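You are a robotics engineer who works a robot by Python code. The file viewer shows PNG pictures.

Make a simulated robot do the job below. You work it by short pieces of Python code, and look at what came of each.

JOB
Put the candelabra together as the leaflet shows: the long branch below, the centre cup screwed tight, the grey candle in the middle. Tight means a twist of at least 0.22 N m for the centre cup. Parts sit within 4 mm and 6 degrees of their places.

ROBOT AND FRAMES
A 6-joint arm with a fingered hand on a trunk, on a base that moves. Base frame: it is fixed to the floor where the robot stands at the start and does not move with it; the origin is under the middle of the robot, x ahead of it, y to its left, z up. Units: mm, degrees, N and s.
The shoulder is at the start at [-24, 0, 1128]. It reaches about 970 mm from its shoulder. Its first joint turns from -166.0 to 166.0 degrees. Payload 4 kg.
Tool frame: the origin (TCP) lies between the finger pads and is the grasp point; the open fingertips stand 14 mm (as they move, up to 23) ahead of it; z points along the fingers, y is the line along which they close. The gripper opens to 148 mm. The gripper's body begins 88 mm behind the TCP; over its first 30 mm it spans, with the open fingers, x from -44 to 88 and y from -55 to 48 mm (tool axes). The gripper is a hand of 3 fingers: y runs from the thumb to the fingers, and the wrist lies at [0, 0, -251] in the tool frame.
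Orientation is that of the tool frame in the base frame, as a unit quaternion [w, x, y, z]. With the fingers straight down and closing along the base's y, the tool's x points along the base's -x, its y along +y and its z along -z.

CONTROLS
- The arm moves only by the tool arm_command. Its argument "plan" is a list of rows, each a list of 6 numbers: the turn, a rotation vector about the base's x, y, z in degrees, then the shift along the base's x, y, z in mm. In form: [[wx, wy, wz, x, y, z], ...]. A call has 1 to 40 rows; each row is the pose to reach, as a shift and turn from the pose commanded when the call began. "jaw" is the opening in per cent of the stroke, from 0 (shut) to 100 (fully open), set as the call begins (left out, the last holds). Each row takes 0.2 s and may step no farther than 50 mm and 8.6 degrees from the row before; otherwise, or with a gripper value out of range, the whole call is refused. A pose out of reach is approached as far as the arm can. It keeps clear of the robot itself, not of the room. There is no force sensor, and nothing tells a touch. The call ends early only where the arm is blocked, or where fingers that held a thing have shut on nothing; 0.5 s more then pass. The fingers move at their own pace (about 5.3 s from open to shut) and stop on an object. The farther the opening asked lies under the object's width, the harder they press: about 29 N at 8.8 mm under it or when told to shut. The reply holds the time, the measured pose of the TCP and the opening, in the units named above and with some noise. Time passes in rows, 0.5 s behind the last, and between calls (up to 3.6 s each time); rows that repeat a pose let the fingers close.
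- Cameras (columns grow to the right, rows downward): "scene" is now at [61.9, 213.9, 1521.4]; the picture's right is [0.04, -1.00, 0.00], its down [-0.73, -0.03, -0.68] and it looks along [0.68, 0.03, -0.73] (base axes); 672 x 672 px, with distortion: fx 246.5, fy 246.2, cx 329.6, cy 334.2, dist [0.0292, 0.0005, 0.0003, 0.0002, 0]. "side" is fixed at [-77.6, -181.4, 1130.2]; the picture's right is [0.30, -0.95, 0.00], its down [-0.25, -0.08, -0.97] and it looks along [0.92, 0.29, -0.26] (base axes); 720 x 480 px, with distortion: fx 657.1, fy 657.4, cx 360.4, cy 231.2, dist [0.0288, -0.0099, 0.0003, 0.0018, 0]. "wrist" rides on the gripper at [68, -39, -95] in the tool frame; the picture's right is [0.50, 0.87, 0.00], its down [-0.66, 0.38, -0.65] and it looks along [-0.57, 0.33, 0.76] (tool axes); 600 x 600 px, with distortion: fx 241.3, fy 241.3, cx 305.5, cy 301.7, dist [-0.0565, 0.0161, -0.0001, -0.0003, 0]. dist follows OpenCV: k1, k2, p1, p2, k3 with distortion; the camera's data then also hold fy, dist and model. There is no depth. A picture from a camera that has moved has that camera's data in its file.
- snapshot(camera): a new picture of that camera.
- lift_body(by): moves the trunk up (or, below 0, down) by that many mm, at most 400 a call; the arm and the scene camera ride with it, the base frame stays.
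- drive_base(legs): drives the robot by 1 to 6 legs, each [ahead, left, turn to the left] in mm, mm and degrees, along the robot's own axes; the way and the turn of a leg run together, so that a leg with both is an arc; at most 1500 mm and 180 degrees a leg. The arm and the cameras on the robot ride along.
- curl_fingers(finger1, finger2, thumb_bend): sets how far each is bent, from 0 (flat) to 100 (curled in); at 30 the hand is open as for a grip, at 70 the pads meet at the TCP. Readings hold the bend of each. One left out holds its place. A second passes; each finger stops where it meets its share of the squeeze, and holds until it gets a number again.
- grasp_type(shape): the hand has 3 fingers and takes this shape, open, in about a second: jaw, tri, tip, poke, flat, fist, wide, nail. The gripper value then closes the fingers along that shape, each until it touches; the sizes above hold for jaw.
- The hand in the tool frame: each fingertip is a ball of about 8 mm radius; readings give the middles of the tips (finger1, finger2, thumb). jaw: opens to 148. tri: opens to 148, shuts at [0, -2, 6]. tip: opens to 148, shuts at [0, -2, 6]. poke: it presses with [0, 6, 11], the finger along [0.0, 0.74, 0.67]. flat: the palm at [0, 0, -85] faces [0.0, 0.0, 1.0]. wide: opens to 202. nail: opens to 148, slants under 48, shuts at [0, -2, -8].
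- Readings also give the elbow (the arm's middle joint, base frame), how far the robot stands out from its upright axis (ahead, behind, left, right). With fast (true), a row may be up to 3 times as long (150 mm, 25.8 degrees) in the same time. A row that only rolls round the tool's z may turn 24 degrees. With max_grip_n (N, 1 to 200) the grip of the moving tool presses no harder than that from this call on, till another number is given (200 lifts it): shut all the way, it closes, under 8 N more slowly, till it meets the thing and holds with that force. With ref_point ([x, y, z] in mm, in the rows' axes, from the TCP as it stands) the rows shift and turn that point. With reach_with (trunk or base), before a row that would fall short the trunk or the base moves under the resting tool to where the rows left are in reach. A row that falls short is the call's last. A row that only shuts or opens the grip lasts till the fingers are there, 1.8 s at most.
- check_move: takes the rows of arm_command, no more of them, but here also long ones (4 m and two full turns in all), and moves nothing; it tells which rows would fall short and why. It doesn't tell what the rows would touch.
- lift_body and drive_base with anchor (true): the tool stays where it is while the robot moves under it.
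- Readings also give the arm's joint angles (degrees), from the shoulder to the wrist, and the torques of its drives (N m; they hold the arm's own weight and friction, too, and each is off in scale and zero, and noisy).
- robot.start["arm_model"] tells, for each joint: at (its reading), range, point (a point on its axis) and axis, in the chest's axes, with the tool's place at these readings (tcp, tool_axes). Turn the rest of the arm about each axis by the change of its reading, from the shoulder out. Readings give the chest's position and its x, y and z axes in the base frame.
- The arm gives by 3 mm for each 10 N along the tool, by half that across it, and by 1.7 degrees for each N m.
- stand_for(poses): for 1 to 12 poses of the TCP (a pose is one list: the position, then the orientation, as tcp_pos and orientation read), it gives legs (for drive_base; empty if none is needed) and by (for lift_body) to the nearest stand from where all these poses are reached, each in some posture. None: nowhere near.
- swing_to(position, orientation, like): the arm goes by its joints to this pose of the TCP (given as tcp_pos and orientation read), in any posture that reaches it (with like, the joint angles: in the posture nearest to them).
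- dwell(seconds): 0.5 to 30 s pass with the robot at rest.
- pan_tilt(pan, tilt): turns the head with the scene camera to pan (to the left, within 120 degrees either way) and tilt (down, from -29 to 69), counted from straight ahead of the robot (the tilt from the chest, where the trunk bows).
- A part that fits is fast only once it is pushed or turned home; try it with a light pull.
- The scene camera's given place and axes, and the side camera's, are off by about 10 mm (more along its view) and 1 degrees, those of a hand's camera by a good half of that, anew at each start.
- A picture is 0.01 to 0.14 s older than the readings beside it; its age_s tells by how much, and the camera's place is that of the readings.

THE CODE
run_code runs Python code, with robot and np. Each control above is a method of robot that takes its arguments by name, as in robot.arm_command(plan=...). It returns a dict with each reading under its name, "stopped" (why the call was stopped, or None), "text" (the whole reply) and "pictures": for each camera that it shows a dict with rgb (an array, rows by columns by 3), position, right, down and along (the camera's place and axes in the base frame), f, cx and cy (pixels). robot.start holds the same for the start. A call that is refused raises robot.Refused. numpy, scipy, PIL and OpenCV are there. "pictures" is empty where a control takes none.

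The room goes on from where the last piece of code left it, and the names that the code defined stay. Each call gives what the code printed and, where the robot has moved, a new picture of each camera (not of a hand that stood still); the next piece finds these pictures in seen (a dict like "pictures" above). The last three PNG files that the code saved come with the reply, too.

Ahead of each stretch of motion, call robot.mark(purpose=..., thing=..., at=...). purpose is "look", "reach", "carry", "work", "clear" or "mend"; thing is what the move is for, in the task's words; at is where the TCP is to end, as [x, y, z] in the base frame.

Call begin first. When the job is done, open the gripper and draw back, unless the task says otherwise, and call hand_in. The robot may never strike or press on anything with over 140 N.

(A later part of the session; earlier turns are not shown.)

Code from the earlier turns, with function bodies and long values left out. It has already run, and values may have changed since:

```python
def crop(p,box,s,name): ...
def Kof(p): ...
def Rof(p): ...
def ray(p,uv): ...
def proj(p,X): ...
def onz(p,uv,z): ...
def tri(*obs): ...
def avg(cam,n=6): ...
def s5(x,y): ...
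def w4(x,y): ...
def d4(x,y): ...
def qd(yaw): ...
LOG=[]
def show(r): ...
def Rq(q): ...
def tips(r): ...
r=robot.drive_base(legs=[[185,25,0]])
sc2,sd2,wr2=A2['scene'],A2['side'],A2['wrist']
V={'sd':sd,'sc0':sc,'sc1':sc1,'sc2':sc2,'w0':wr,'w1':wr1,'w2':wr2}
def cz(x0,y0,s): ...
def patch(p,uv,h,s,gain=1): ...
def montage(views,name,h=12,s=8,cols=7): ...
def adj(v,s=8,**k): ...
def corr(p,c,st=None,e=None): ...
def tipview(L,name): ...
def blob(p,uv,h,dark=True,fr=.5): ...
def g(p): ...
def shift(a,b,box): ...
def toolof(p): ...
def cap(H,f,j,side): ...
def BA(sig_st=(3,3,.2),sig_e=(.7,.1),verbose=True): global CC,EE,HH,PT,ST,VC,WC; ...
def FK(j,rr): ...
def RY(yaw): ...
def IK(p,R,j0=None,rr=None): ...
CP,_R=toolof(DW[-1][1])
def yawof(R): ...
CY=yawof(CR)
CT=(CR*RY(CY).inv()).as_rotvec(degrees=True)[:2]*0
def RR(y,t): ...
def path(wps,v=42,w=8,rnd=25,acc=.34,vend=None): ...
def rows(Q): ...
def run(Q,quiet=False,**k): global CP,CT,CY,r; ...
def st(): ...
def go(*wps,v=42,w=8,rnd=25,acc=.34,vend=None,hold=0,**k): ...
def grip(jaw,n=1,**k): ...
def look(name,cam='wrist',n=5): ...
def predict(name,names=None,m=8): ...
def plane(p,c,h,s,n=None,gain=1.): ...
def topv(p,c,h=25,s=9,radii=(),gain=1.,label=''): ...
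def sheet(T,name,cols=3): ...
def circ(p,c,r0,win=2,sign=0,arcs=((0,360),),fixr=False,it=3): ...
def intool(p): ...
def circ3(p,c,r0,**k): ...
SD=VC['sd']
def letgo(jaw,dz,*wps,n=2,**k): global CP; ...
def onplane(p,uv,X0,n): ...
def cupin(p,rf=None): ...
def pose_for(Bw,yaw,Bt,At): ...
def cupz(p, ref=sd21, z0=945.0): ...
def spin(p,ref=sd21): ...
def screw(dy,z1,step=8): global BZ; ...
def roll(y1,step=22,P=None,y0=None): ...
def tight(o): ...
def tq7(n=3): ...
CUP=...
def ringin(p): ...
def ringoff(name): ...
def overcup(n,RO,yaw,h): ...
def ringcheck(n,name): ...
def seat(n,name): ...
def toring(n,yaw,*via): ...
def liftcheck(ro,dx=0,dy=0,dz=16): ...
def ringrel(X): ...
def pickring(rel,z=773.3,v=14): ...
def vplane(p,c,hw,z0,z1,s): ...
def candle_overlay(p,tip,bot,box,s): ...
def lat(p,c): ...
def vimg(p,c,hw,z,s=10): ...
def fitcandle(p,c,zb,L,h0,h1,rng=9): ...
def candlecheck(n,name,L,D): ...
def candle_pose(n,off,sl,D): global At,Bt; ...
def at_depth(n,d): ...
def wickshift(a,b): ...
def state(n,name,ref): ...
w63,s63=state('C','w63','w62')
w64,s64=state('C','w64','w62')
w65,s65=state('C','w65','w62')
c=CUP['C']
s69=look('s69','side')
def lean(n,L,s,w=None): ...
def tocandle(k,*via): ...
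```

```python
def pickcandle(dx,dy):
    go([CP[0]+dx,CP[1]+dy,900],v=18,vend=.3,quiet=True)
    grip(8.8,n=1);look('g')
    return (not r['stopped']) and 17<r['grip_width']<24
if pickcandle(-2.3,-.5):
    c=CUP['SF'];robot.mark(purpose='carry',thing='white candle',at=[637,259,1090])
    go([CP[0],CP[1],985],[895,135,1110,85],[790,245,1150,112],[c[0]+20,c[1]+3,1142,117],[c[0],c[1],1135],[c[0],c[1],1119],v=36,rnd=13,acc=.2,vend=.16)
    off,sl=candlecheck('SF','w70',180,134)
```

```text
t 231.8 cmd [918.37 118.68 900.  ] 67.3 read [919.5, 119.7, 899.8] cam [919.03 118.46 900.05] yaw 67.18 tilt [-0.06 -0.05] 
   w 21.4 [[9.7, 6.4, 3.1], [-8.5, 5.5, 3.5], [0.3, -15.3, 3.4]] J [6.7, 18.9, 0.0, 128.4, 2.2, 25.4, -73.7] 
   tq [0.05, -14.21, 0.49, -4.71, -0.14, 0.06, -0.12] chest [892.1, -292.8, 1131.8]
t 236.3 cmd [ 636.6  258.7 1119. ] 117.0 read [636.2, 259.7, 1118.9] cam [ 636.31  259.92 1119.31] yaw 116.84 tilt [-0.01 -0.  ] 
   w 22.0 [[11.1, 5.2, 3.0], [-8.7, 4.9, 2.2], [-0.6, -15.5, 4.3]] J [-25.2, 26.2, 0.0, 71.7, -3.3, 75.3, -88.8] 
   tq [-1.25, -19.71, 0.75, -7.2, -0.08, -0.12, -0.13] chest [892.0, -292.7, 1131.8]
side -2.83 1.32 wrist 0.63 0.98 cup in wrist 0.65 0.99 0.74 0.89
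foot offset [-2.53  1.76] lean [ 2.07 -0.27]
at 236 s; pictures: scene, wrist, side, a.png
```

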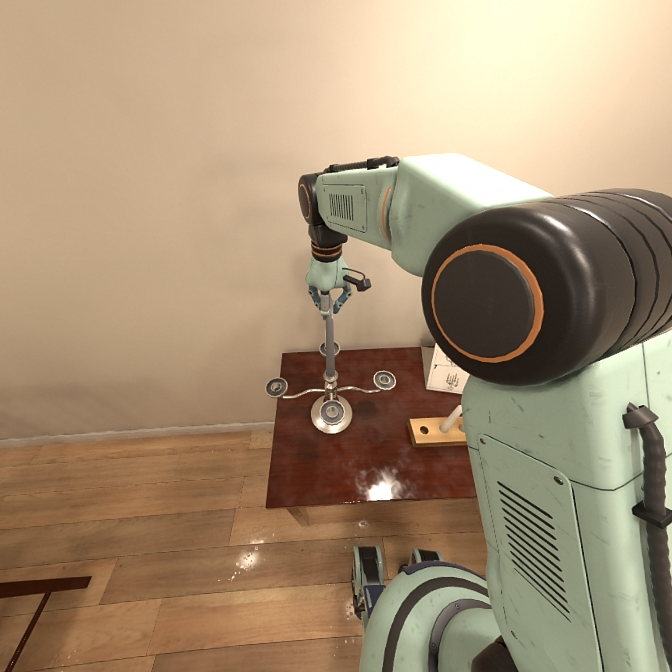

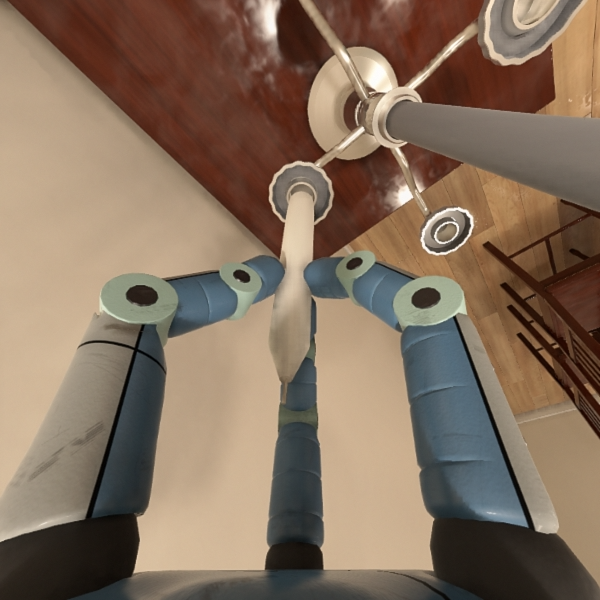

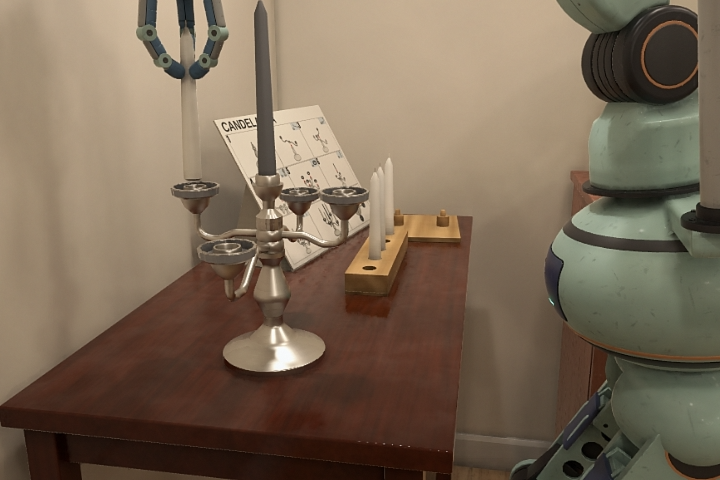

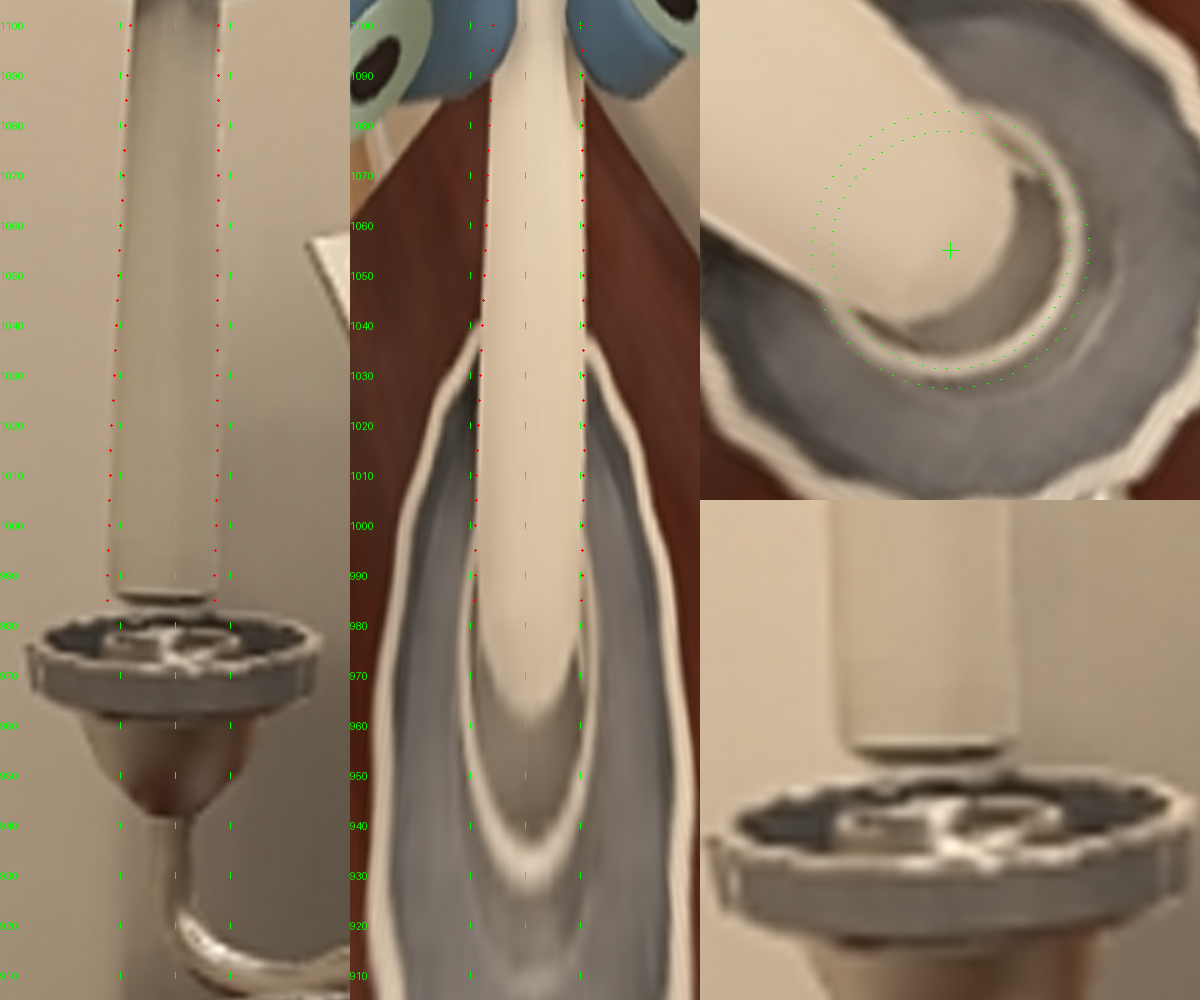

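```python
def insert(n,off,sl,ref,name,depth=25):
    global CP,CY,CT
    candle_pose(n,np.array(off),np.array(sl),134);a=at_depth(n,-3);q0=np.r_[CP,CY,CT]
    Q=[q0+(a-q0)*f for f in(.35,.8,1)]+[at_depth(n,d) for d in(0,4,10,16,20,23,depth)]
    run(np.array(Q));w,s=state(n,name,ref)
    sheet([patch(x,(295,290),135,2.5) for x in (VC[ref],w)],'a.png')
insert('SF',[-1.4,.9],np.radians([1.95,-.15]),'w70','w71')
```

```text
t 238.7 cmd [ 633.44  258.15 1086.47] 117.0 read [633.0, 257.6, 1088.7] cam [ 635.59  258.13 1088.45] yaw 116.88 tilt [ 1.8  -0.34] 
   w 22.3 [[11.1, 5.2, 3.0], [-8.7, 4.9, 2.2], [0.7, -15.7, 3.7]] J [-26.0, 28.1, 0.0, 73.7, -4.9, 72.5, -87.3] 
   tq [-0.83, -17.24, 0.34, -5.79, -0.12, 0.02, -0.13] chest [892.2, -293.1, 1131.9]
depth by hand 22.9 give 2.1 candle in hand px [-0.14  1.5 ] foot [ 0.02 -0.02] LA cup [ 0.11 -0.01]
at 239 s; pictures: scene, wrist, side, a.png
```

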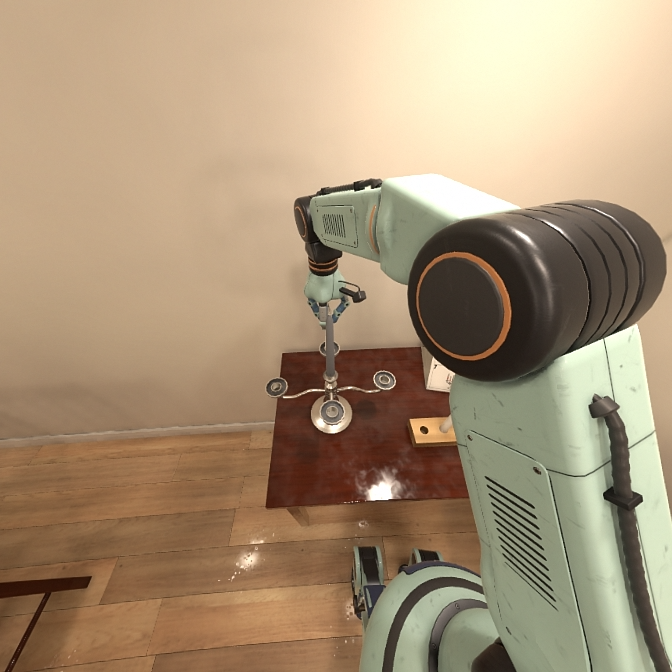

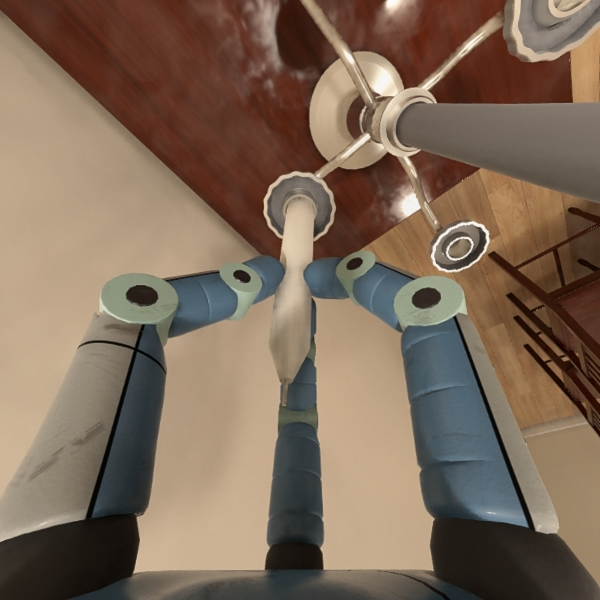

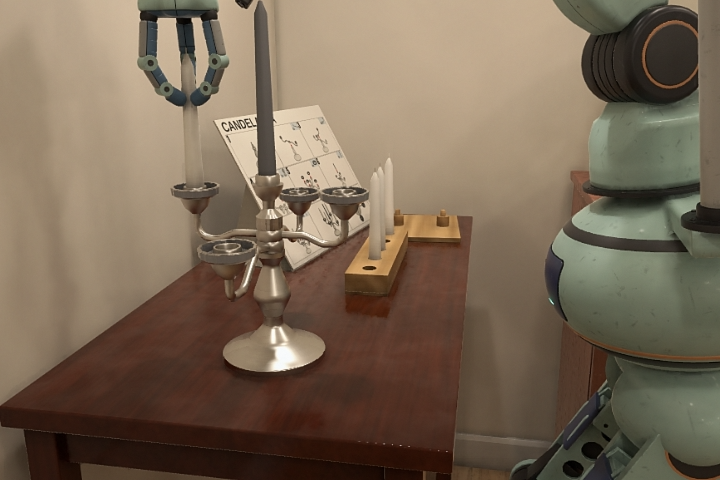

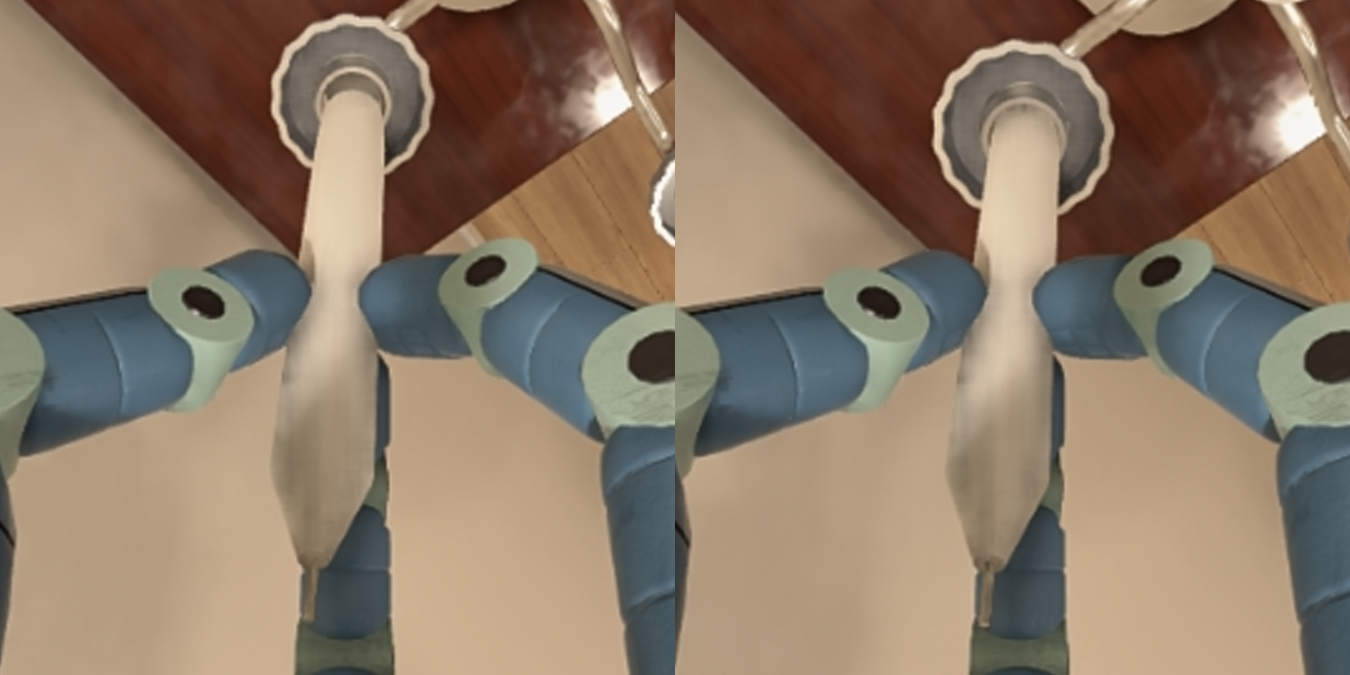

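```python
c=CUP['SF'];robot.mark(purpose='clear',thing='white candle',at=[690,265,1182])
letgo(23,2.4,[c[0]-1,c[1],1125,CY,0,0],[c[0]-1,c[1],1173],[690,265,1182],n=2,rnd=7)
w72=look('w72');s72=look('s72','side');lean('SF',180,s72);lean('C',220,s72)
tocandle('wk2',[800,235,1170,105],[930,145,1080,72])
sheet([vplane(s72,CUP[n],35,950,1205,4) for n in('SF','C')],'a.png')
```

```text
t 240.8 cmd [ 690.  265. 1182.] 117.0 read [691.0, 264.1, 1181.0] cam [ 690.36  265.68 1180.65] yaw 116.77 tilt [-0.13 -0.14] 
   w 33.9 [[21.1, 11.7, 5.6], [-21.0, 11.7, 5.7], [1.1, -24.7, 5.4]] J [-20.0, 22.1, 0.0, 67.7, -2.4, 83.1, -94.4] 
   tq [-1.12, -18.82, 0.47, -7.04, -0.19, -0.01, -0.13] chest [892.1, -292.7, 1131.8]
SF lean 0.09 offset at foot -0.45
C lean 0.00 offset at foot -0.20
t 244.0 cmd [975.93 126.48 950.  ] 67.3 read [977.1, 125.7, 949.4] cam [976.69 126.7  949.08] yaw 67.28 tilt [-0.06  0.05] 
   w 34.1 [[21.1, 11.7, 5.6], [-21.0, 11.7, 5.7], [1.1, -24.7, 5.4]] J [15.3, 13.9, 0.0, 124.3, 3.6, 34.7, -83.2] 
   tq [0.47, -13.28, 0.41, -5.24, -0.15, -0.02, -0.11] chest [892.1, -292.9, 1131.8]
wrist lateral -3.197442310920451e-14 0.0 hand 0.12339738959633953
at 244 s; pictures: scene, wrist, side, b.png, a.png
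```

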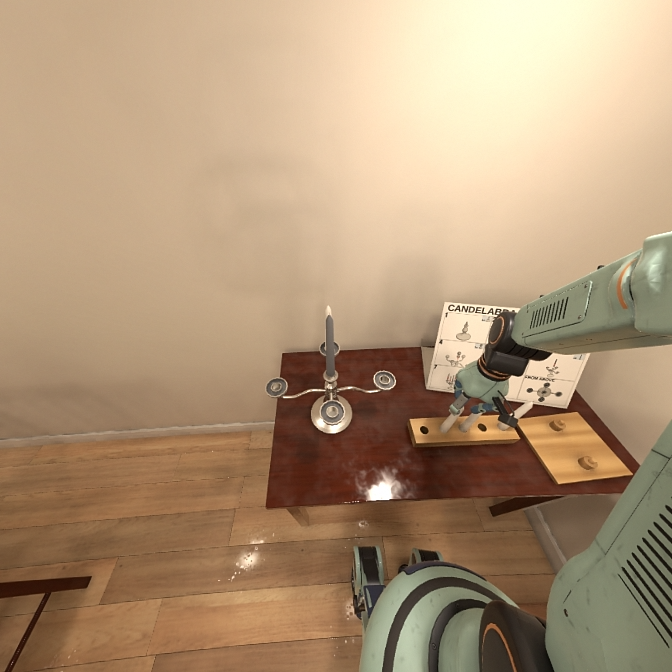

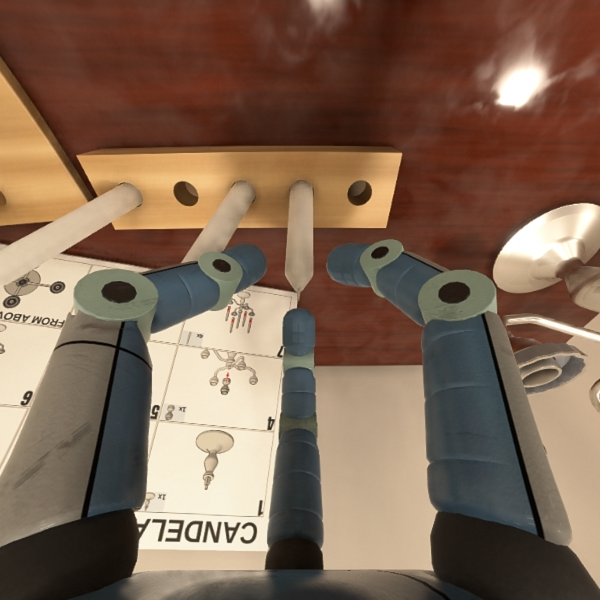

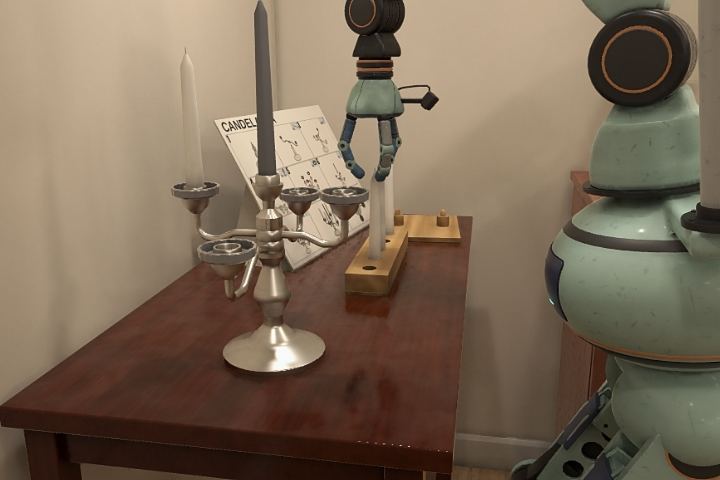

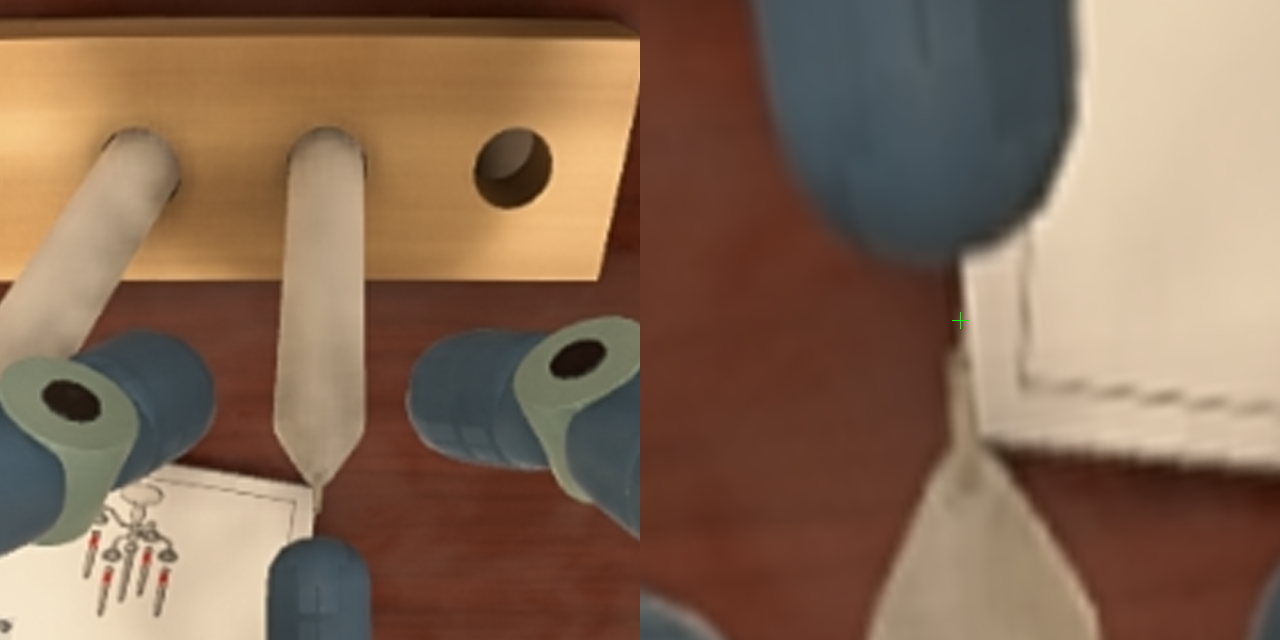

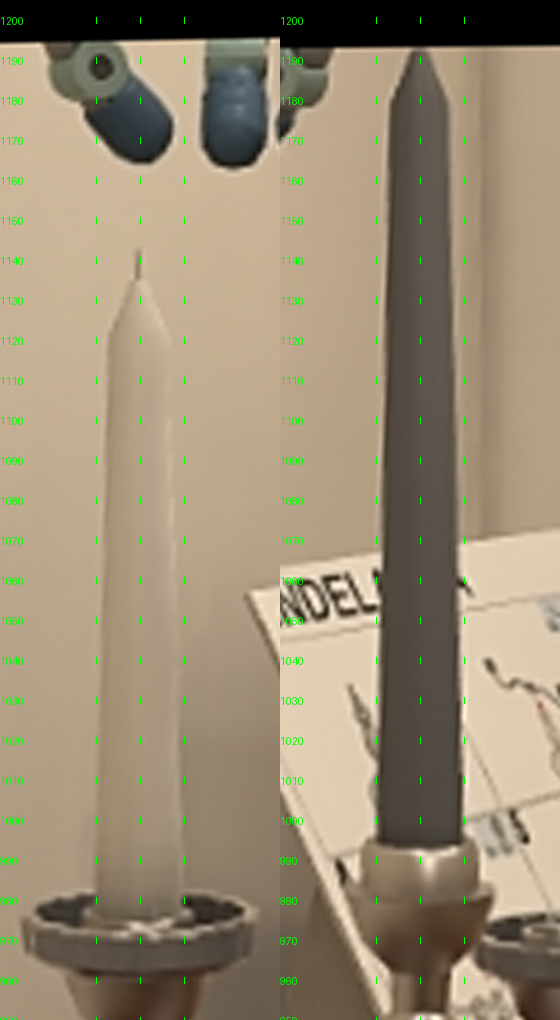

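```python
c=CUP['LA']
WP_LA=[[CP[0],CP[1],985],[930,85,1090],[780,25,1135],[650,15,1138],[540,60,1122],[c[0]+3,c[1]-15,1108],[c[0],c[1],1102],[c[0],c[1],1087]]
Q=path(WP_LA+[[c[0],c[1],1055],[c[0],c[1],1142],[510,100,1148],[560,35,1140],[700,10,1120],[950,100,1060]],v=48,rnd=13,acc=1)
print(len(Q),robot.check_move(plan=rows(Q))['text'])
j=r['joint angles'];hp=np.array(sc2['position'])
for q in Q[::2]:
    j,e=IK(q[:3],RR(q[3],q[4:]),j);az=np.radians(92.3-j[0]);el=np.radians(j[1]+5.6+7.5*np.cos(np.radians(j[0])))
    E=np.array([890,-263,1128])+376*np.array([np.sin(el)*np.cos(az),np.sin(el)*np.sin(az),np.cos(el)]);print(q[:3],j,(E-hp).round(0))
print([(x['joint angles'][:2],x['elbow'],np.round(np.linalg.norm(np.array(x['elbow'])-hp))) for x in LOG if x['joint angles'][0]<-40][:20])
```

```text
28 every row is in reach
fingertips at the last pose, as now bent (base frame): [[932.0, 86.0, 1054.0], [948.0, 124.0, 1054.0], [974.0, 91.0, 1054.0]]
[970.8  121.85 995.55] [ 14.67   8.01   0.   123.11   2.84  41.7  -81.71] [245.  52. -42.]
[ 935.67   90.43 1075.82] [ 10.3   -4.71  -0.   123.61   1.65  53.78 -76.24] [224. -25. -21.]
[ 859.1    56.64 1111.27] [ -3.81 -12.62   0.   125.61  -0.57  59.57 -60.98] [216. -75. -17.]
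[ 774.66   25.47 1134.37] [-22.17 -15.14  -0.   124.44  -3.13  63.82 -41.67] [224. -94. -18.]
[ 681.98   17.47 1137.26] [-38.07  -8.48  -0.   118.16  -5.09  64.52 -25.02] [204. -63. -18.]
[ 593.22   38.23 1129.74] [-45.83   3.36  -0.   106.31  -5.89  65.24 -16.99] [148. -17. -29.]
[ 524.05   92.67 1115.41] [-46.38  16.87   0.    89.85  -5.81  68.22 -16.75] [ 86.  37. -60.]
[ 503.1   144.4  1069.53] [-43.31  26.56  -0.    81.74  -5.58  66.37 -19.73] [ 53.  82. -96.]
[ 507.55  117.37 1145.47] [-45.86  20.34  -0.    79.33  -5.53  75.2  -18.01] [ 72.  51. -72.]
[ 557.89   40.99 1140.39] [-48.86   7.14  -0.    99.86  -6.05  68.19 -14.17] [128.  -7. -35.]
[ 646.9    19.48 1127.59] [-42.15  -4.14   0.   115.43  -5.6   63.29 -20.62] [185. -46. -20.]
[ 736.36   23.09 1111.27] [-28.9  -11.2    0.   125.    -4.17  59.73 -34.25] [213. -73. -17.]
[ 821.82   53.85 1090.76] [-11.06 -10.54   0.   127.33  -1.72  55.9  -53.11] [213. -63. -18.]
[ 907.27   84.62 1070.25] [  5.39  -5.5    0.   125.51   0.88  52.57 -70.92] [219. -29. -21.]
[([-55.0, 36.3], [675.5, -91.8, 1387.8], np.float64(163.0)), ([-54.2, 42.9], [651.5, -75.8, 1351.7], np.float64(203.0)), ([-54.2, 43.2], [653.1, -77.1, 1352.9], np.float64(201.0)), ([-55.0, 34.7], [684.0, -95.6, 1394.2], np.float64(156.0)), ([-55.9, 40.1], [659.5, -87.8, 1366.6], np.float64(183.0)), ([-55.3, 45.7], [641.0, -75.6, 1339.6], np.float64(214.0)), ([-55.3, 45.9], [637.7, -73.6, 1337.8], np.float64(217.0)), ([-52.5, 41.9], [662.9, -68.0, 1354.5], np.float64(204.0)), ([-42.4, 33.3], [720.9, -56.7, 1395.6], np.float64(186.0)), ([-42.2, 34.9], [717.2, -49.4, 1385.7], np.float64(196.0)), ([-43.6, 28.7], [737.4, -73.4, 1414.7], np.float64(167.0)), ([-45.2, 35.2], [710.1, -60.6, 1385.5], np.float64(188.0)), ([-44.6, 39.6], [691.3, -47.4, 1364.7], np.float64(209.0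)), ([-44.6, 39.7], [691.3, -47.4, 1364.7], np.float64(209.0)), ([-44.8, 37.2], [701.1, -51.5, 1377.2], np.float64(198.0))]
at 244 s; pictures: scene, wrist, side
```

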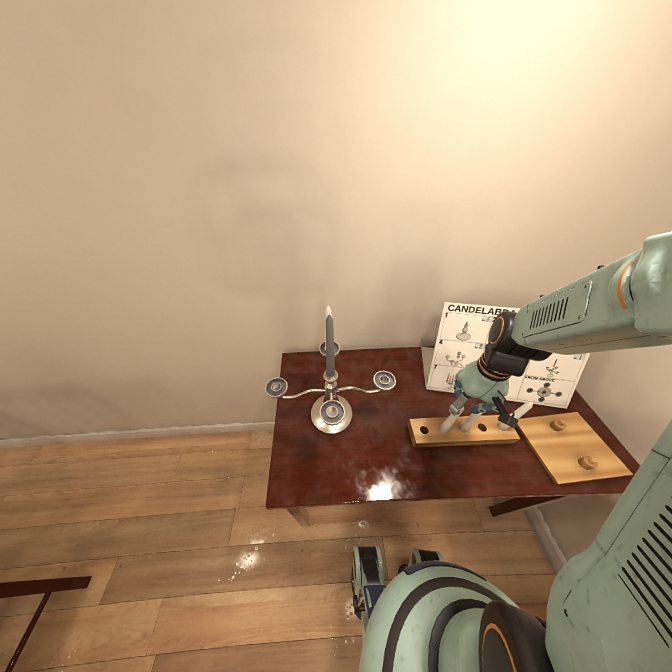

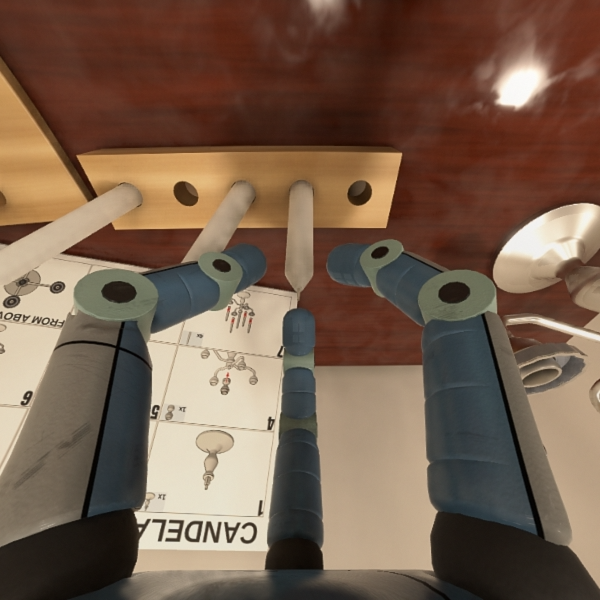

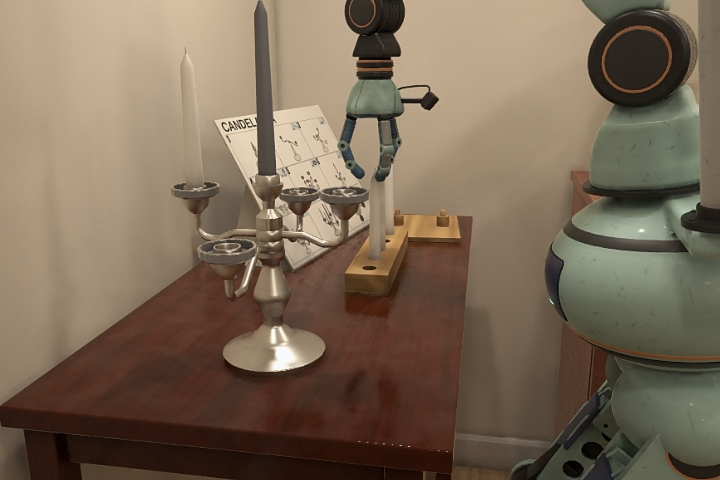

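```python
if pickcandle(-1.3,-.6):
    c=CUP['LA'];robot.mark(purpose='carry',thing='white candle',at=[503,144,1058])
    go([CP[0],CP[1],985],[930,95,1085],[780,45,1135],[630,28,1138],[550,96,1118],[c[0]+8,c[1]-8,1106],[c[0],c[1],1100],[c[0],c[1],1087],v=36,rnd=12,acc=.2,vend=.16)
    off,sl=candlecheck('LA','w73',180,134)
```

```text
t 246.5 cmd [974.63 125.88 900.  ] 67.3 read [976.9, 125.1, 899.8] cam [976.11 126.24 899.55] yaw 67.34 tilt [-0.13  0.02] 
   w 15.7 [[12.1, 7.2, 3.6], [-13.2, 6.9, 5.2], [-0.3, -13.0, 5.3]] J [15.0, 20.4, 0.0, 125.5, 4.4, 26.9, -83.8] 
   tq [0.06, -14.81, 0.34, -4.34, -0.14, 0.02, -0.09] chest [892.1, -292.8, 1131.8]
at 246 s; pictures: scene, wrist, side
```

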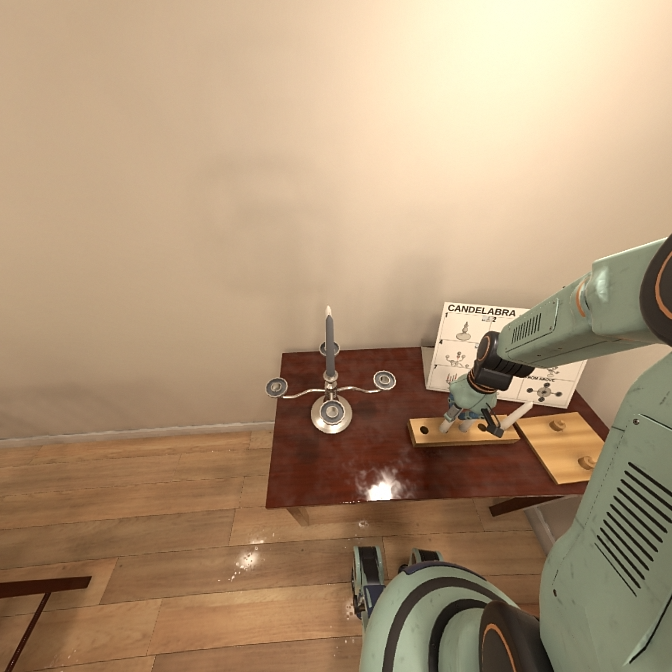

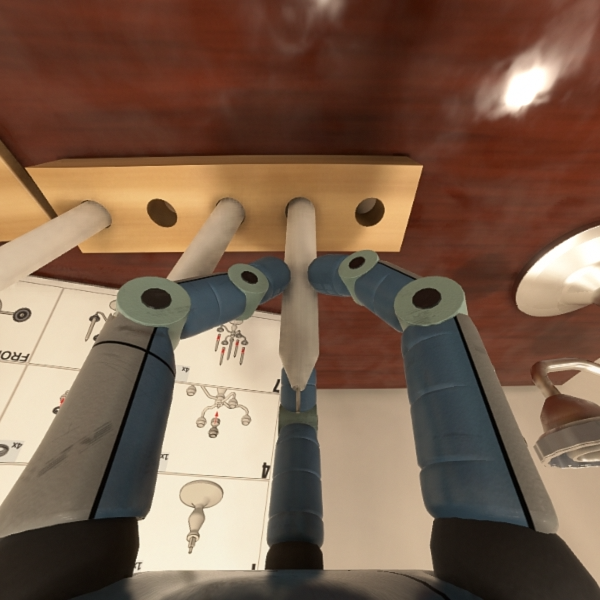

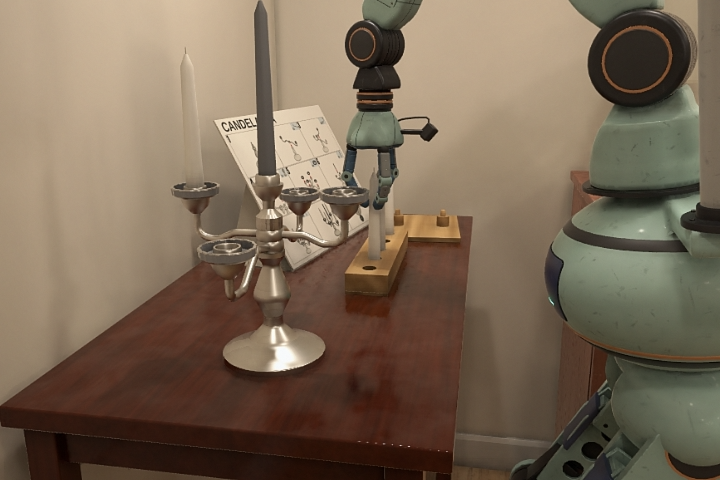

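```python
c=CUP['LA'];robot.mark(purpose='carry',thing='white candle',at=[503,144,1058])
go([CP[0],CP[1],945],v=18,acc=.35)
w=look('t');d=wickshift(VC['g'],w);print(d,fitcandle(w,CP,811,180,10,104))
if not r['stopped'] and np.abs(d).max()<7 and r['grip_width']>13.8:
    go([CP[0],CP[1],985],[930,95,1085],[780,45,1135],[630,28,1138],[550,96,1118],[c[0]+8,c[1]-8,1106],[c[0],c[1],1100],[c[0],c[1],1088],v=34,rnd=12,acc=.2,vend=.16)
    off,sl=candlecheck('LA','w73',180,134)
```

```text
t 247.9 cmd [974.63 125.88 945.  ] 67.3 read [976.3, 126.0, 944.4] cam [975.13 127.41 944.42] yaw 67.36 tilt [-0.1 -0. ] 
   w 15.2 [[12.1, 7.2, 3.6], [-13.2, 6.9, 5.2], [-0.3, -13.0, 5.3]] J [15.1, 14.5, 0.0, 124.5, 3.6, 33.8, -83.1] 
   tq [0.39, -13.61, 0.42, -4.89, -0.07, 0.13, -0.19] chest [892.1, -292.8, 1131.8]
[-0.42  1.75] (array([1.  , 0.09]), np.float64(-1.26382978723407), np.float64(0.0063829787234042324))
t 253.0 cmd [ 503.1  144.4 1088. ] 67.3 read [504.2, 145.0, 1088.0] cam [ 504.39  145.02 1086.36] yaw 67.31 tilt [-0.04 -0.18] 
   w 15.9 [[11.7, 7.5, 5.3], [-12.7, 8.2, 5.3], [-0.3, -13.0, 5.3]] J [-43.4, 25.5, 0.0, 80.3, -5.5, 68.9, -19.9] 
   tq [-1.64, -18.96, 0.58, -6.92, -0.14, -0.07, -0.19] chest [892.0, -292.7, 1131.8]
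side 1.19 -1.1 wrist 2.59 -1.1 cup in wrist 1.08 0.96 1.4 0.68
foot offset [ 1.57 -0.48] lean [-1.16  0.61]
at 253 s; pictures: scene, wrist, side, a.png
```

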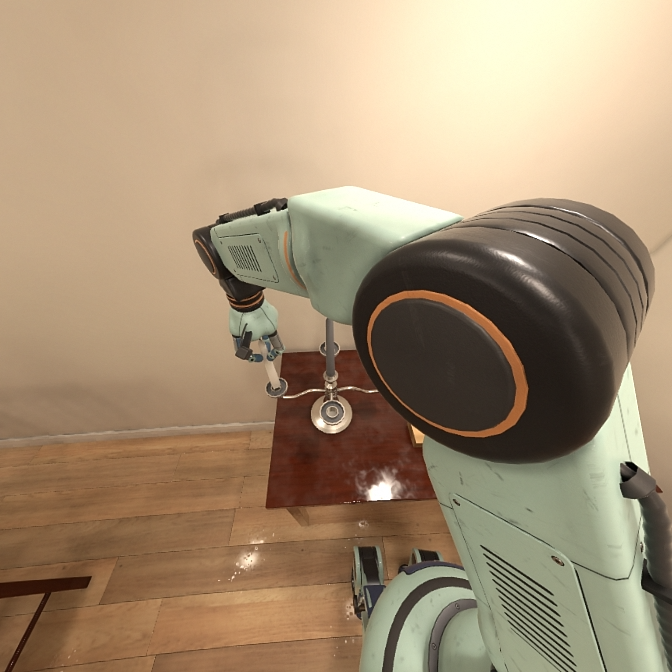

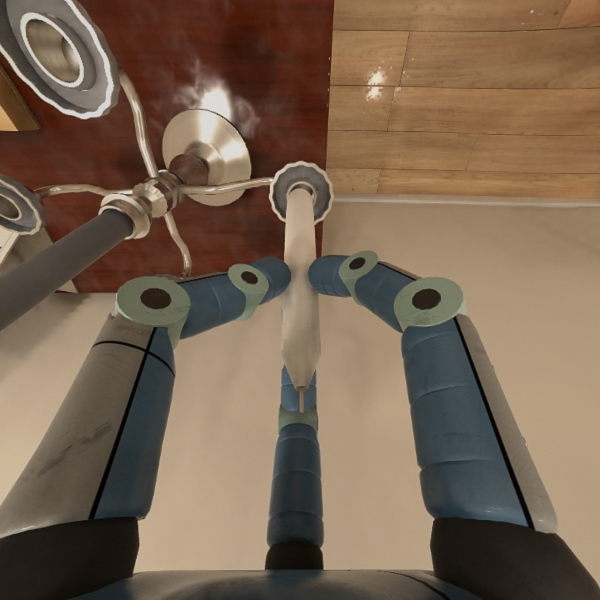

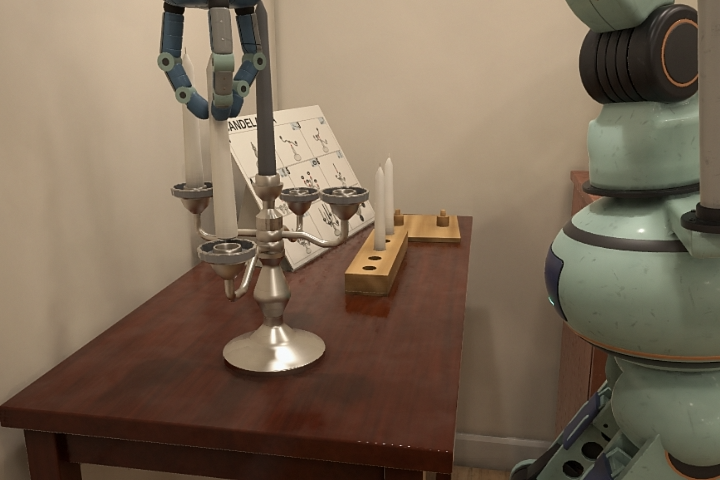

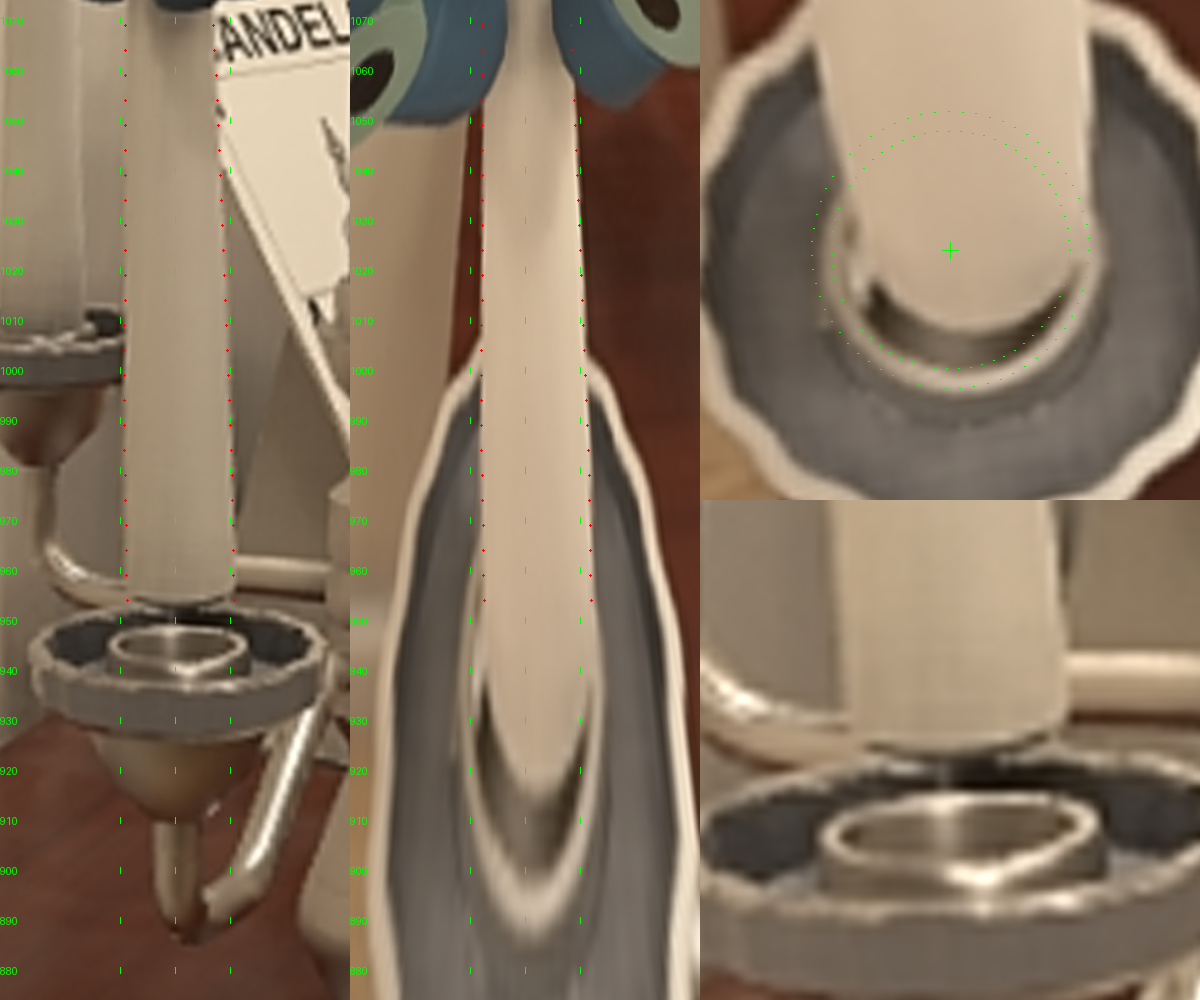

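```python
insert('LA',[1.35,0],sl,'w73','w74',25.5)
print(shift(s72,VC['sw74'],(318,183,372,225)))
```

```text
t 255.2 cmd [ 504.47  142.98 1053.99] 67.3 read [506.0, 144.0, 1056.5] cam [ 506.23  143.55 1056.91] yaw 67.23 tilt [-1.49  0.68] 
   w 15.8 [[11.7, 7.5, 5.3], [-12.5, 7.0, 5.3], [0.1, -12.1, 3.7]] J [-42.9, 25.7, 0.0, 85.4, -5.2, 62.0, -20.1] 
   tq [-0.97, -15.5, 1.05, -5.61, -0.06, -0.03, -0.17] chest [892.3, -293.0, 1131.9]
depth by hand 22.8 give 2.7 candle in hand px [1.22 0.59] foot [-0.05 -0.05] LA cup [-0.12  0.15]
[-0.05  0.04]
at 255 s; pictures: scene, wrist, side, a.png
```

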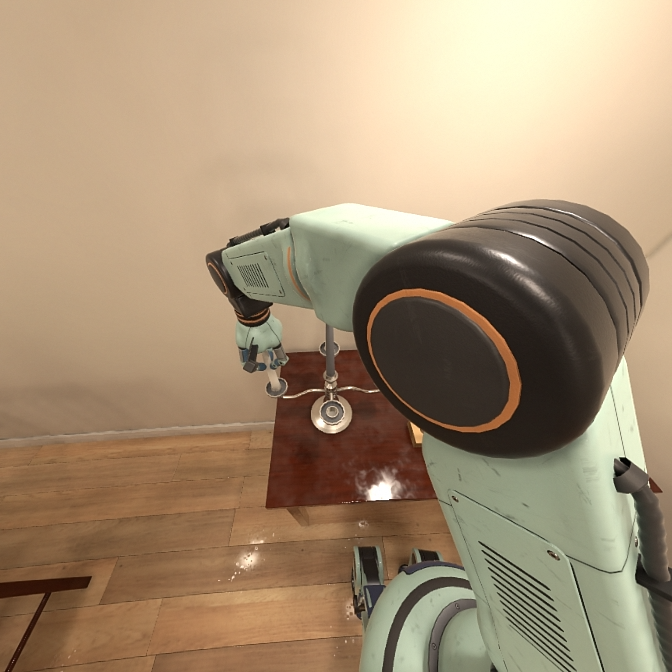

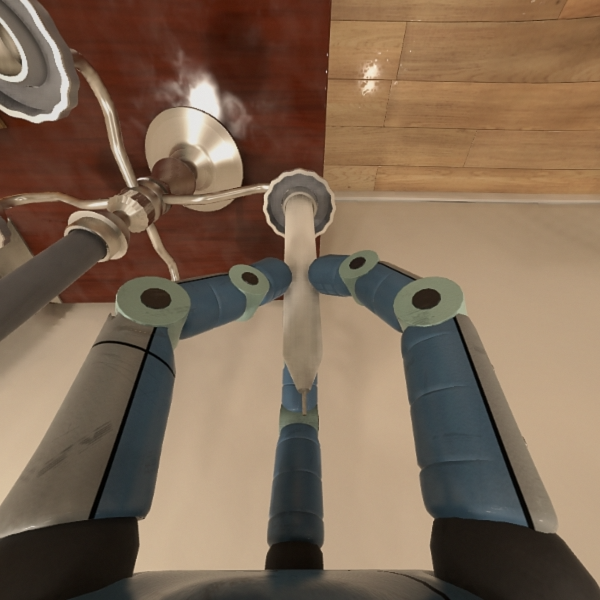

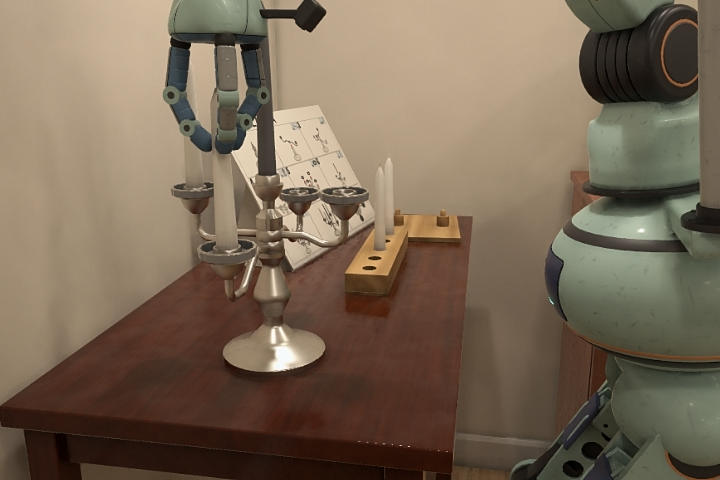

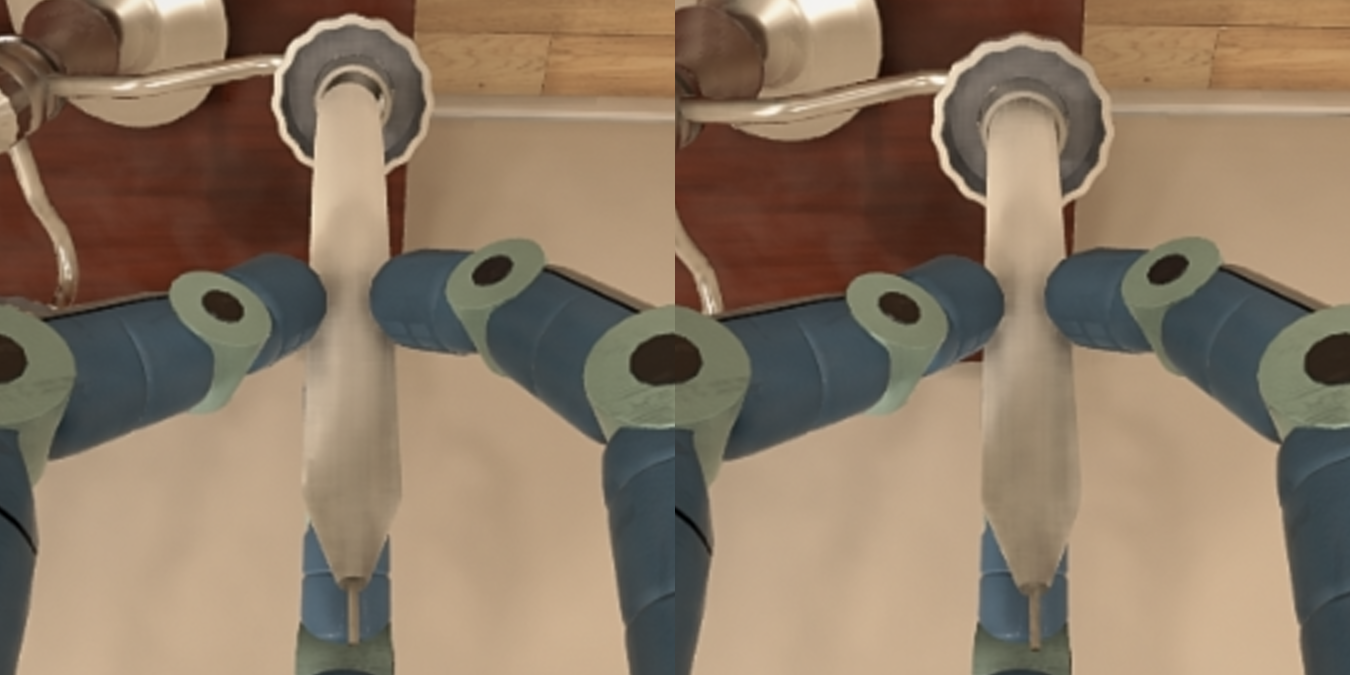

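```python
c=CUP['LA'];robot.mark(purpose='clear',thing='white candle',at=[545,100,1146])
letgo(23,2.7,[c[0]-1,c[1],1092,CY,0,0],[c[0]-1,c[1],1141],[545,100,1146],n=2,rnd=6)
w75=look('w75');s75=look('s75','side');lean('LA',180,s75)
if not r['stopped']:
    tocandle('wk3',[625,22,1135],[760,30,1110],[960,110,1050])
s75=look('s75','side')
sheet([vplane(s75,CUP[n],35,920,1205,4) for n in('LA','SF','C')],'a.png')
```

```text
t 257.4 cmd [ 545.  100. 1146.] 67.3 read [544.7, 100.1, 1145.6] cam [ 544.71  101.01 1145.44] yaw 67.26 tilt [0.05 0.11] 
   w 34.9 [[21.4, 12.1, 4.7], [-21.8, 12.9, 5.2], [-0.1, -23.7, 6.5]] J [-44.5, 13.9, 0.0, 88.9, -5.6, 71.9, -19.1] 
   tq [-0.99, -14.63, 0.76, -7.26, 0.01, 0.11, -0.13] chest [892.0, -292.7, 1131.8]
LA lean 0.00 offset at foot 0.60
t 261.1 cmd [1031.35  133.71  950.  ] 67.3 read [1031.8, 133.3, 949.2] cam [1032.09  133.61  948.9 ] yaw 67.27 tilt [-0.01 -0.07] 
   w 34.9 [[21.4, 12.1, 4.7], [-21.8, 12.9, 5.2], [-0.1, -23.7, 6.5]] J [22.5, 16.7, 0.0, 120.0, 4.8, 36.5, -91.2] 
   tq [0.02, -15.23, 0.88, -4.55, -0.14, -0.12, -0.13] chest [892.1, -292.8, 1131.8]
wrist lateral 0.34782608695648853 0.09964483393579499 hand 0.07896023344317496
at 261 s; pictures: scene, wrist, side, b.png, a.png
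```

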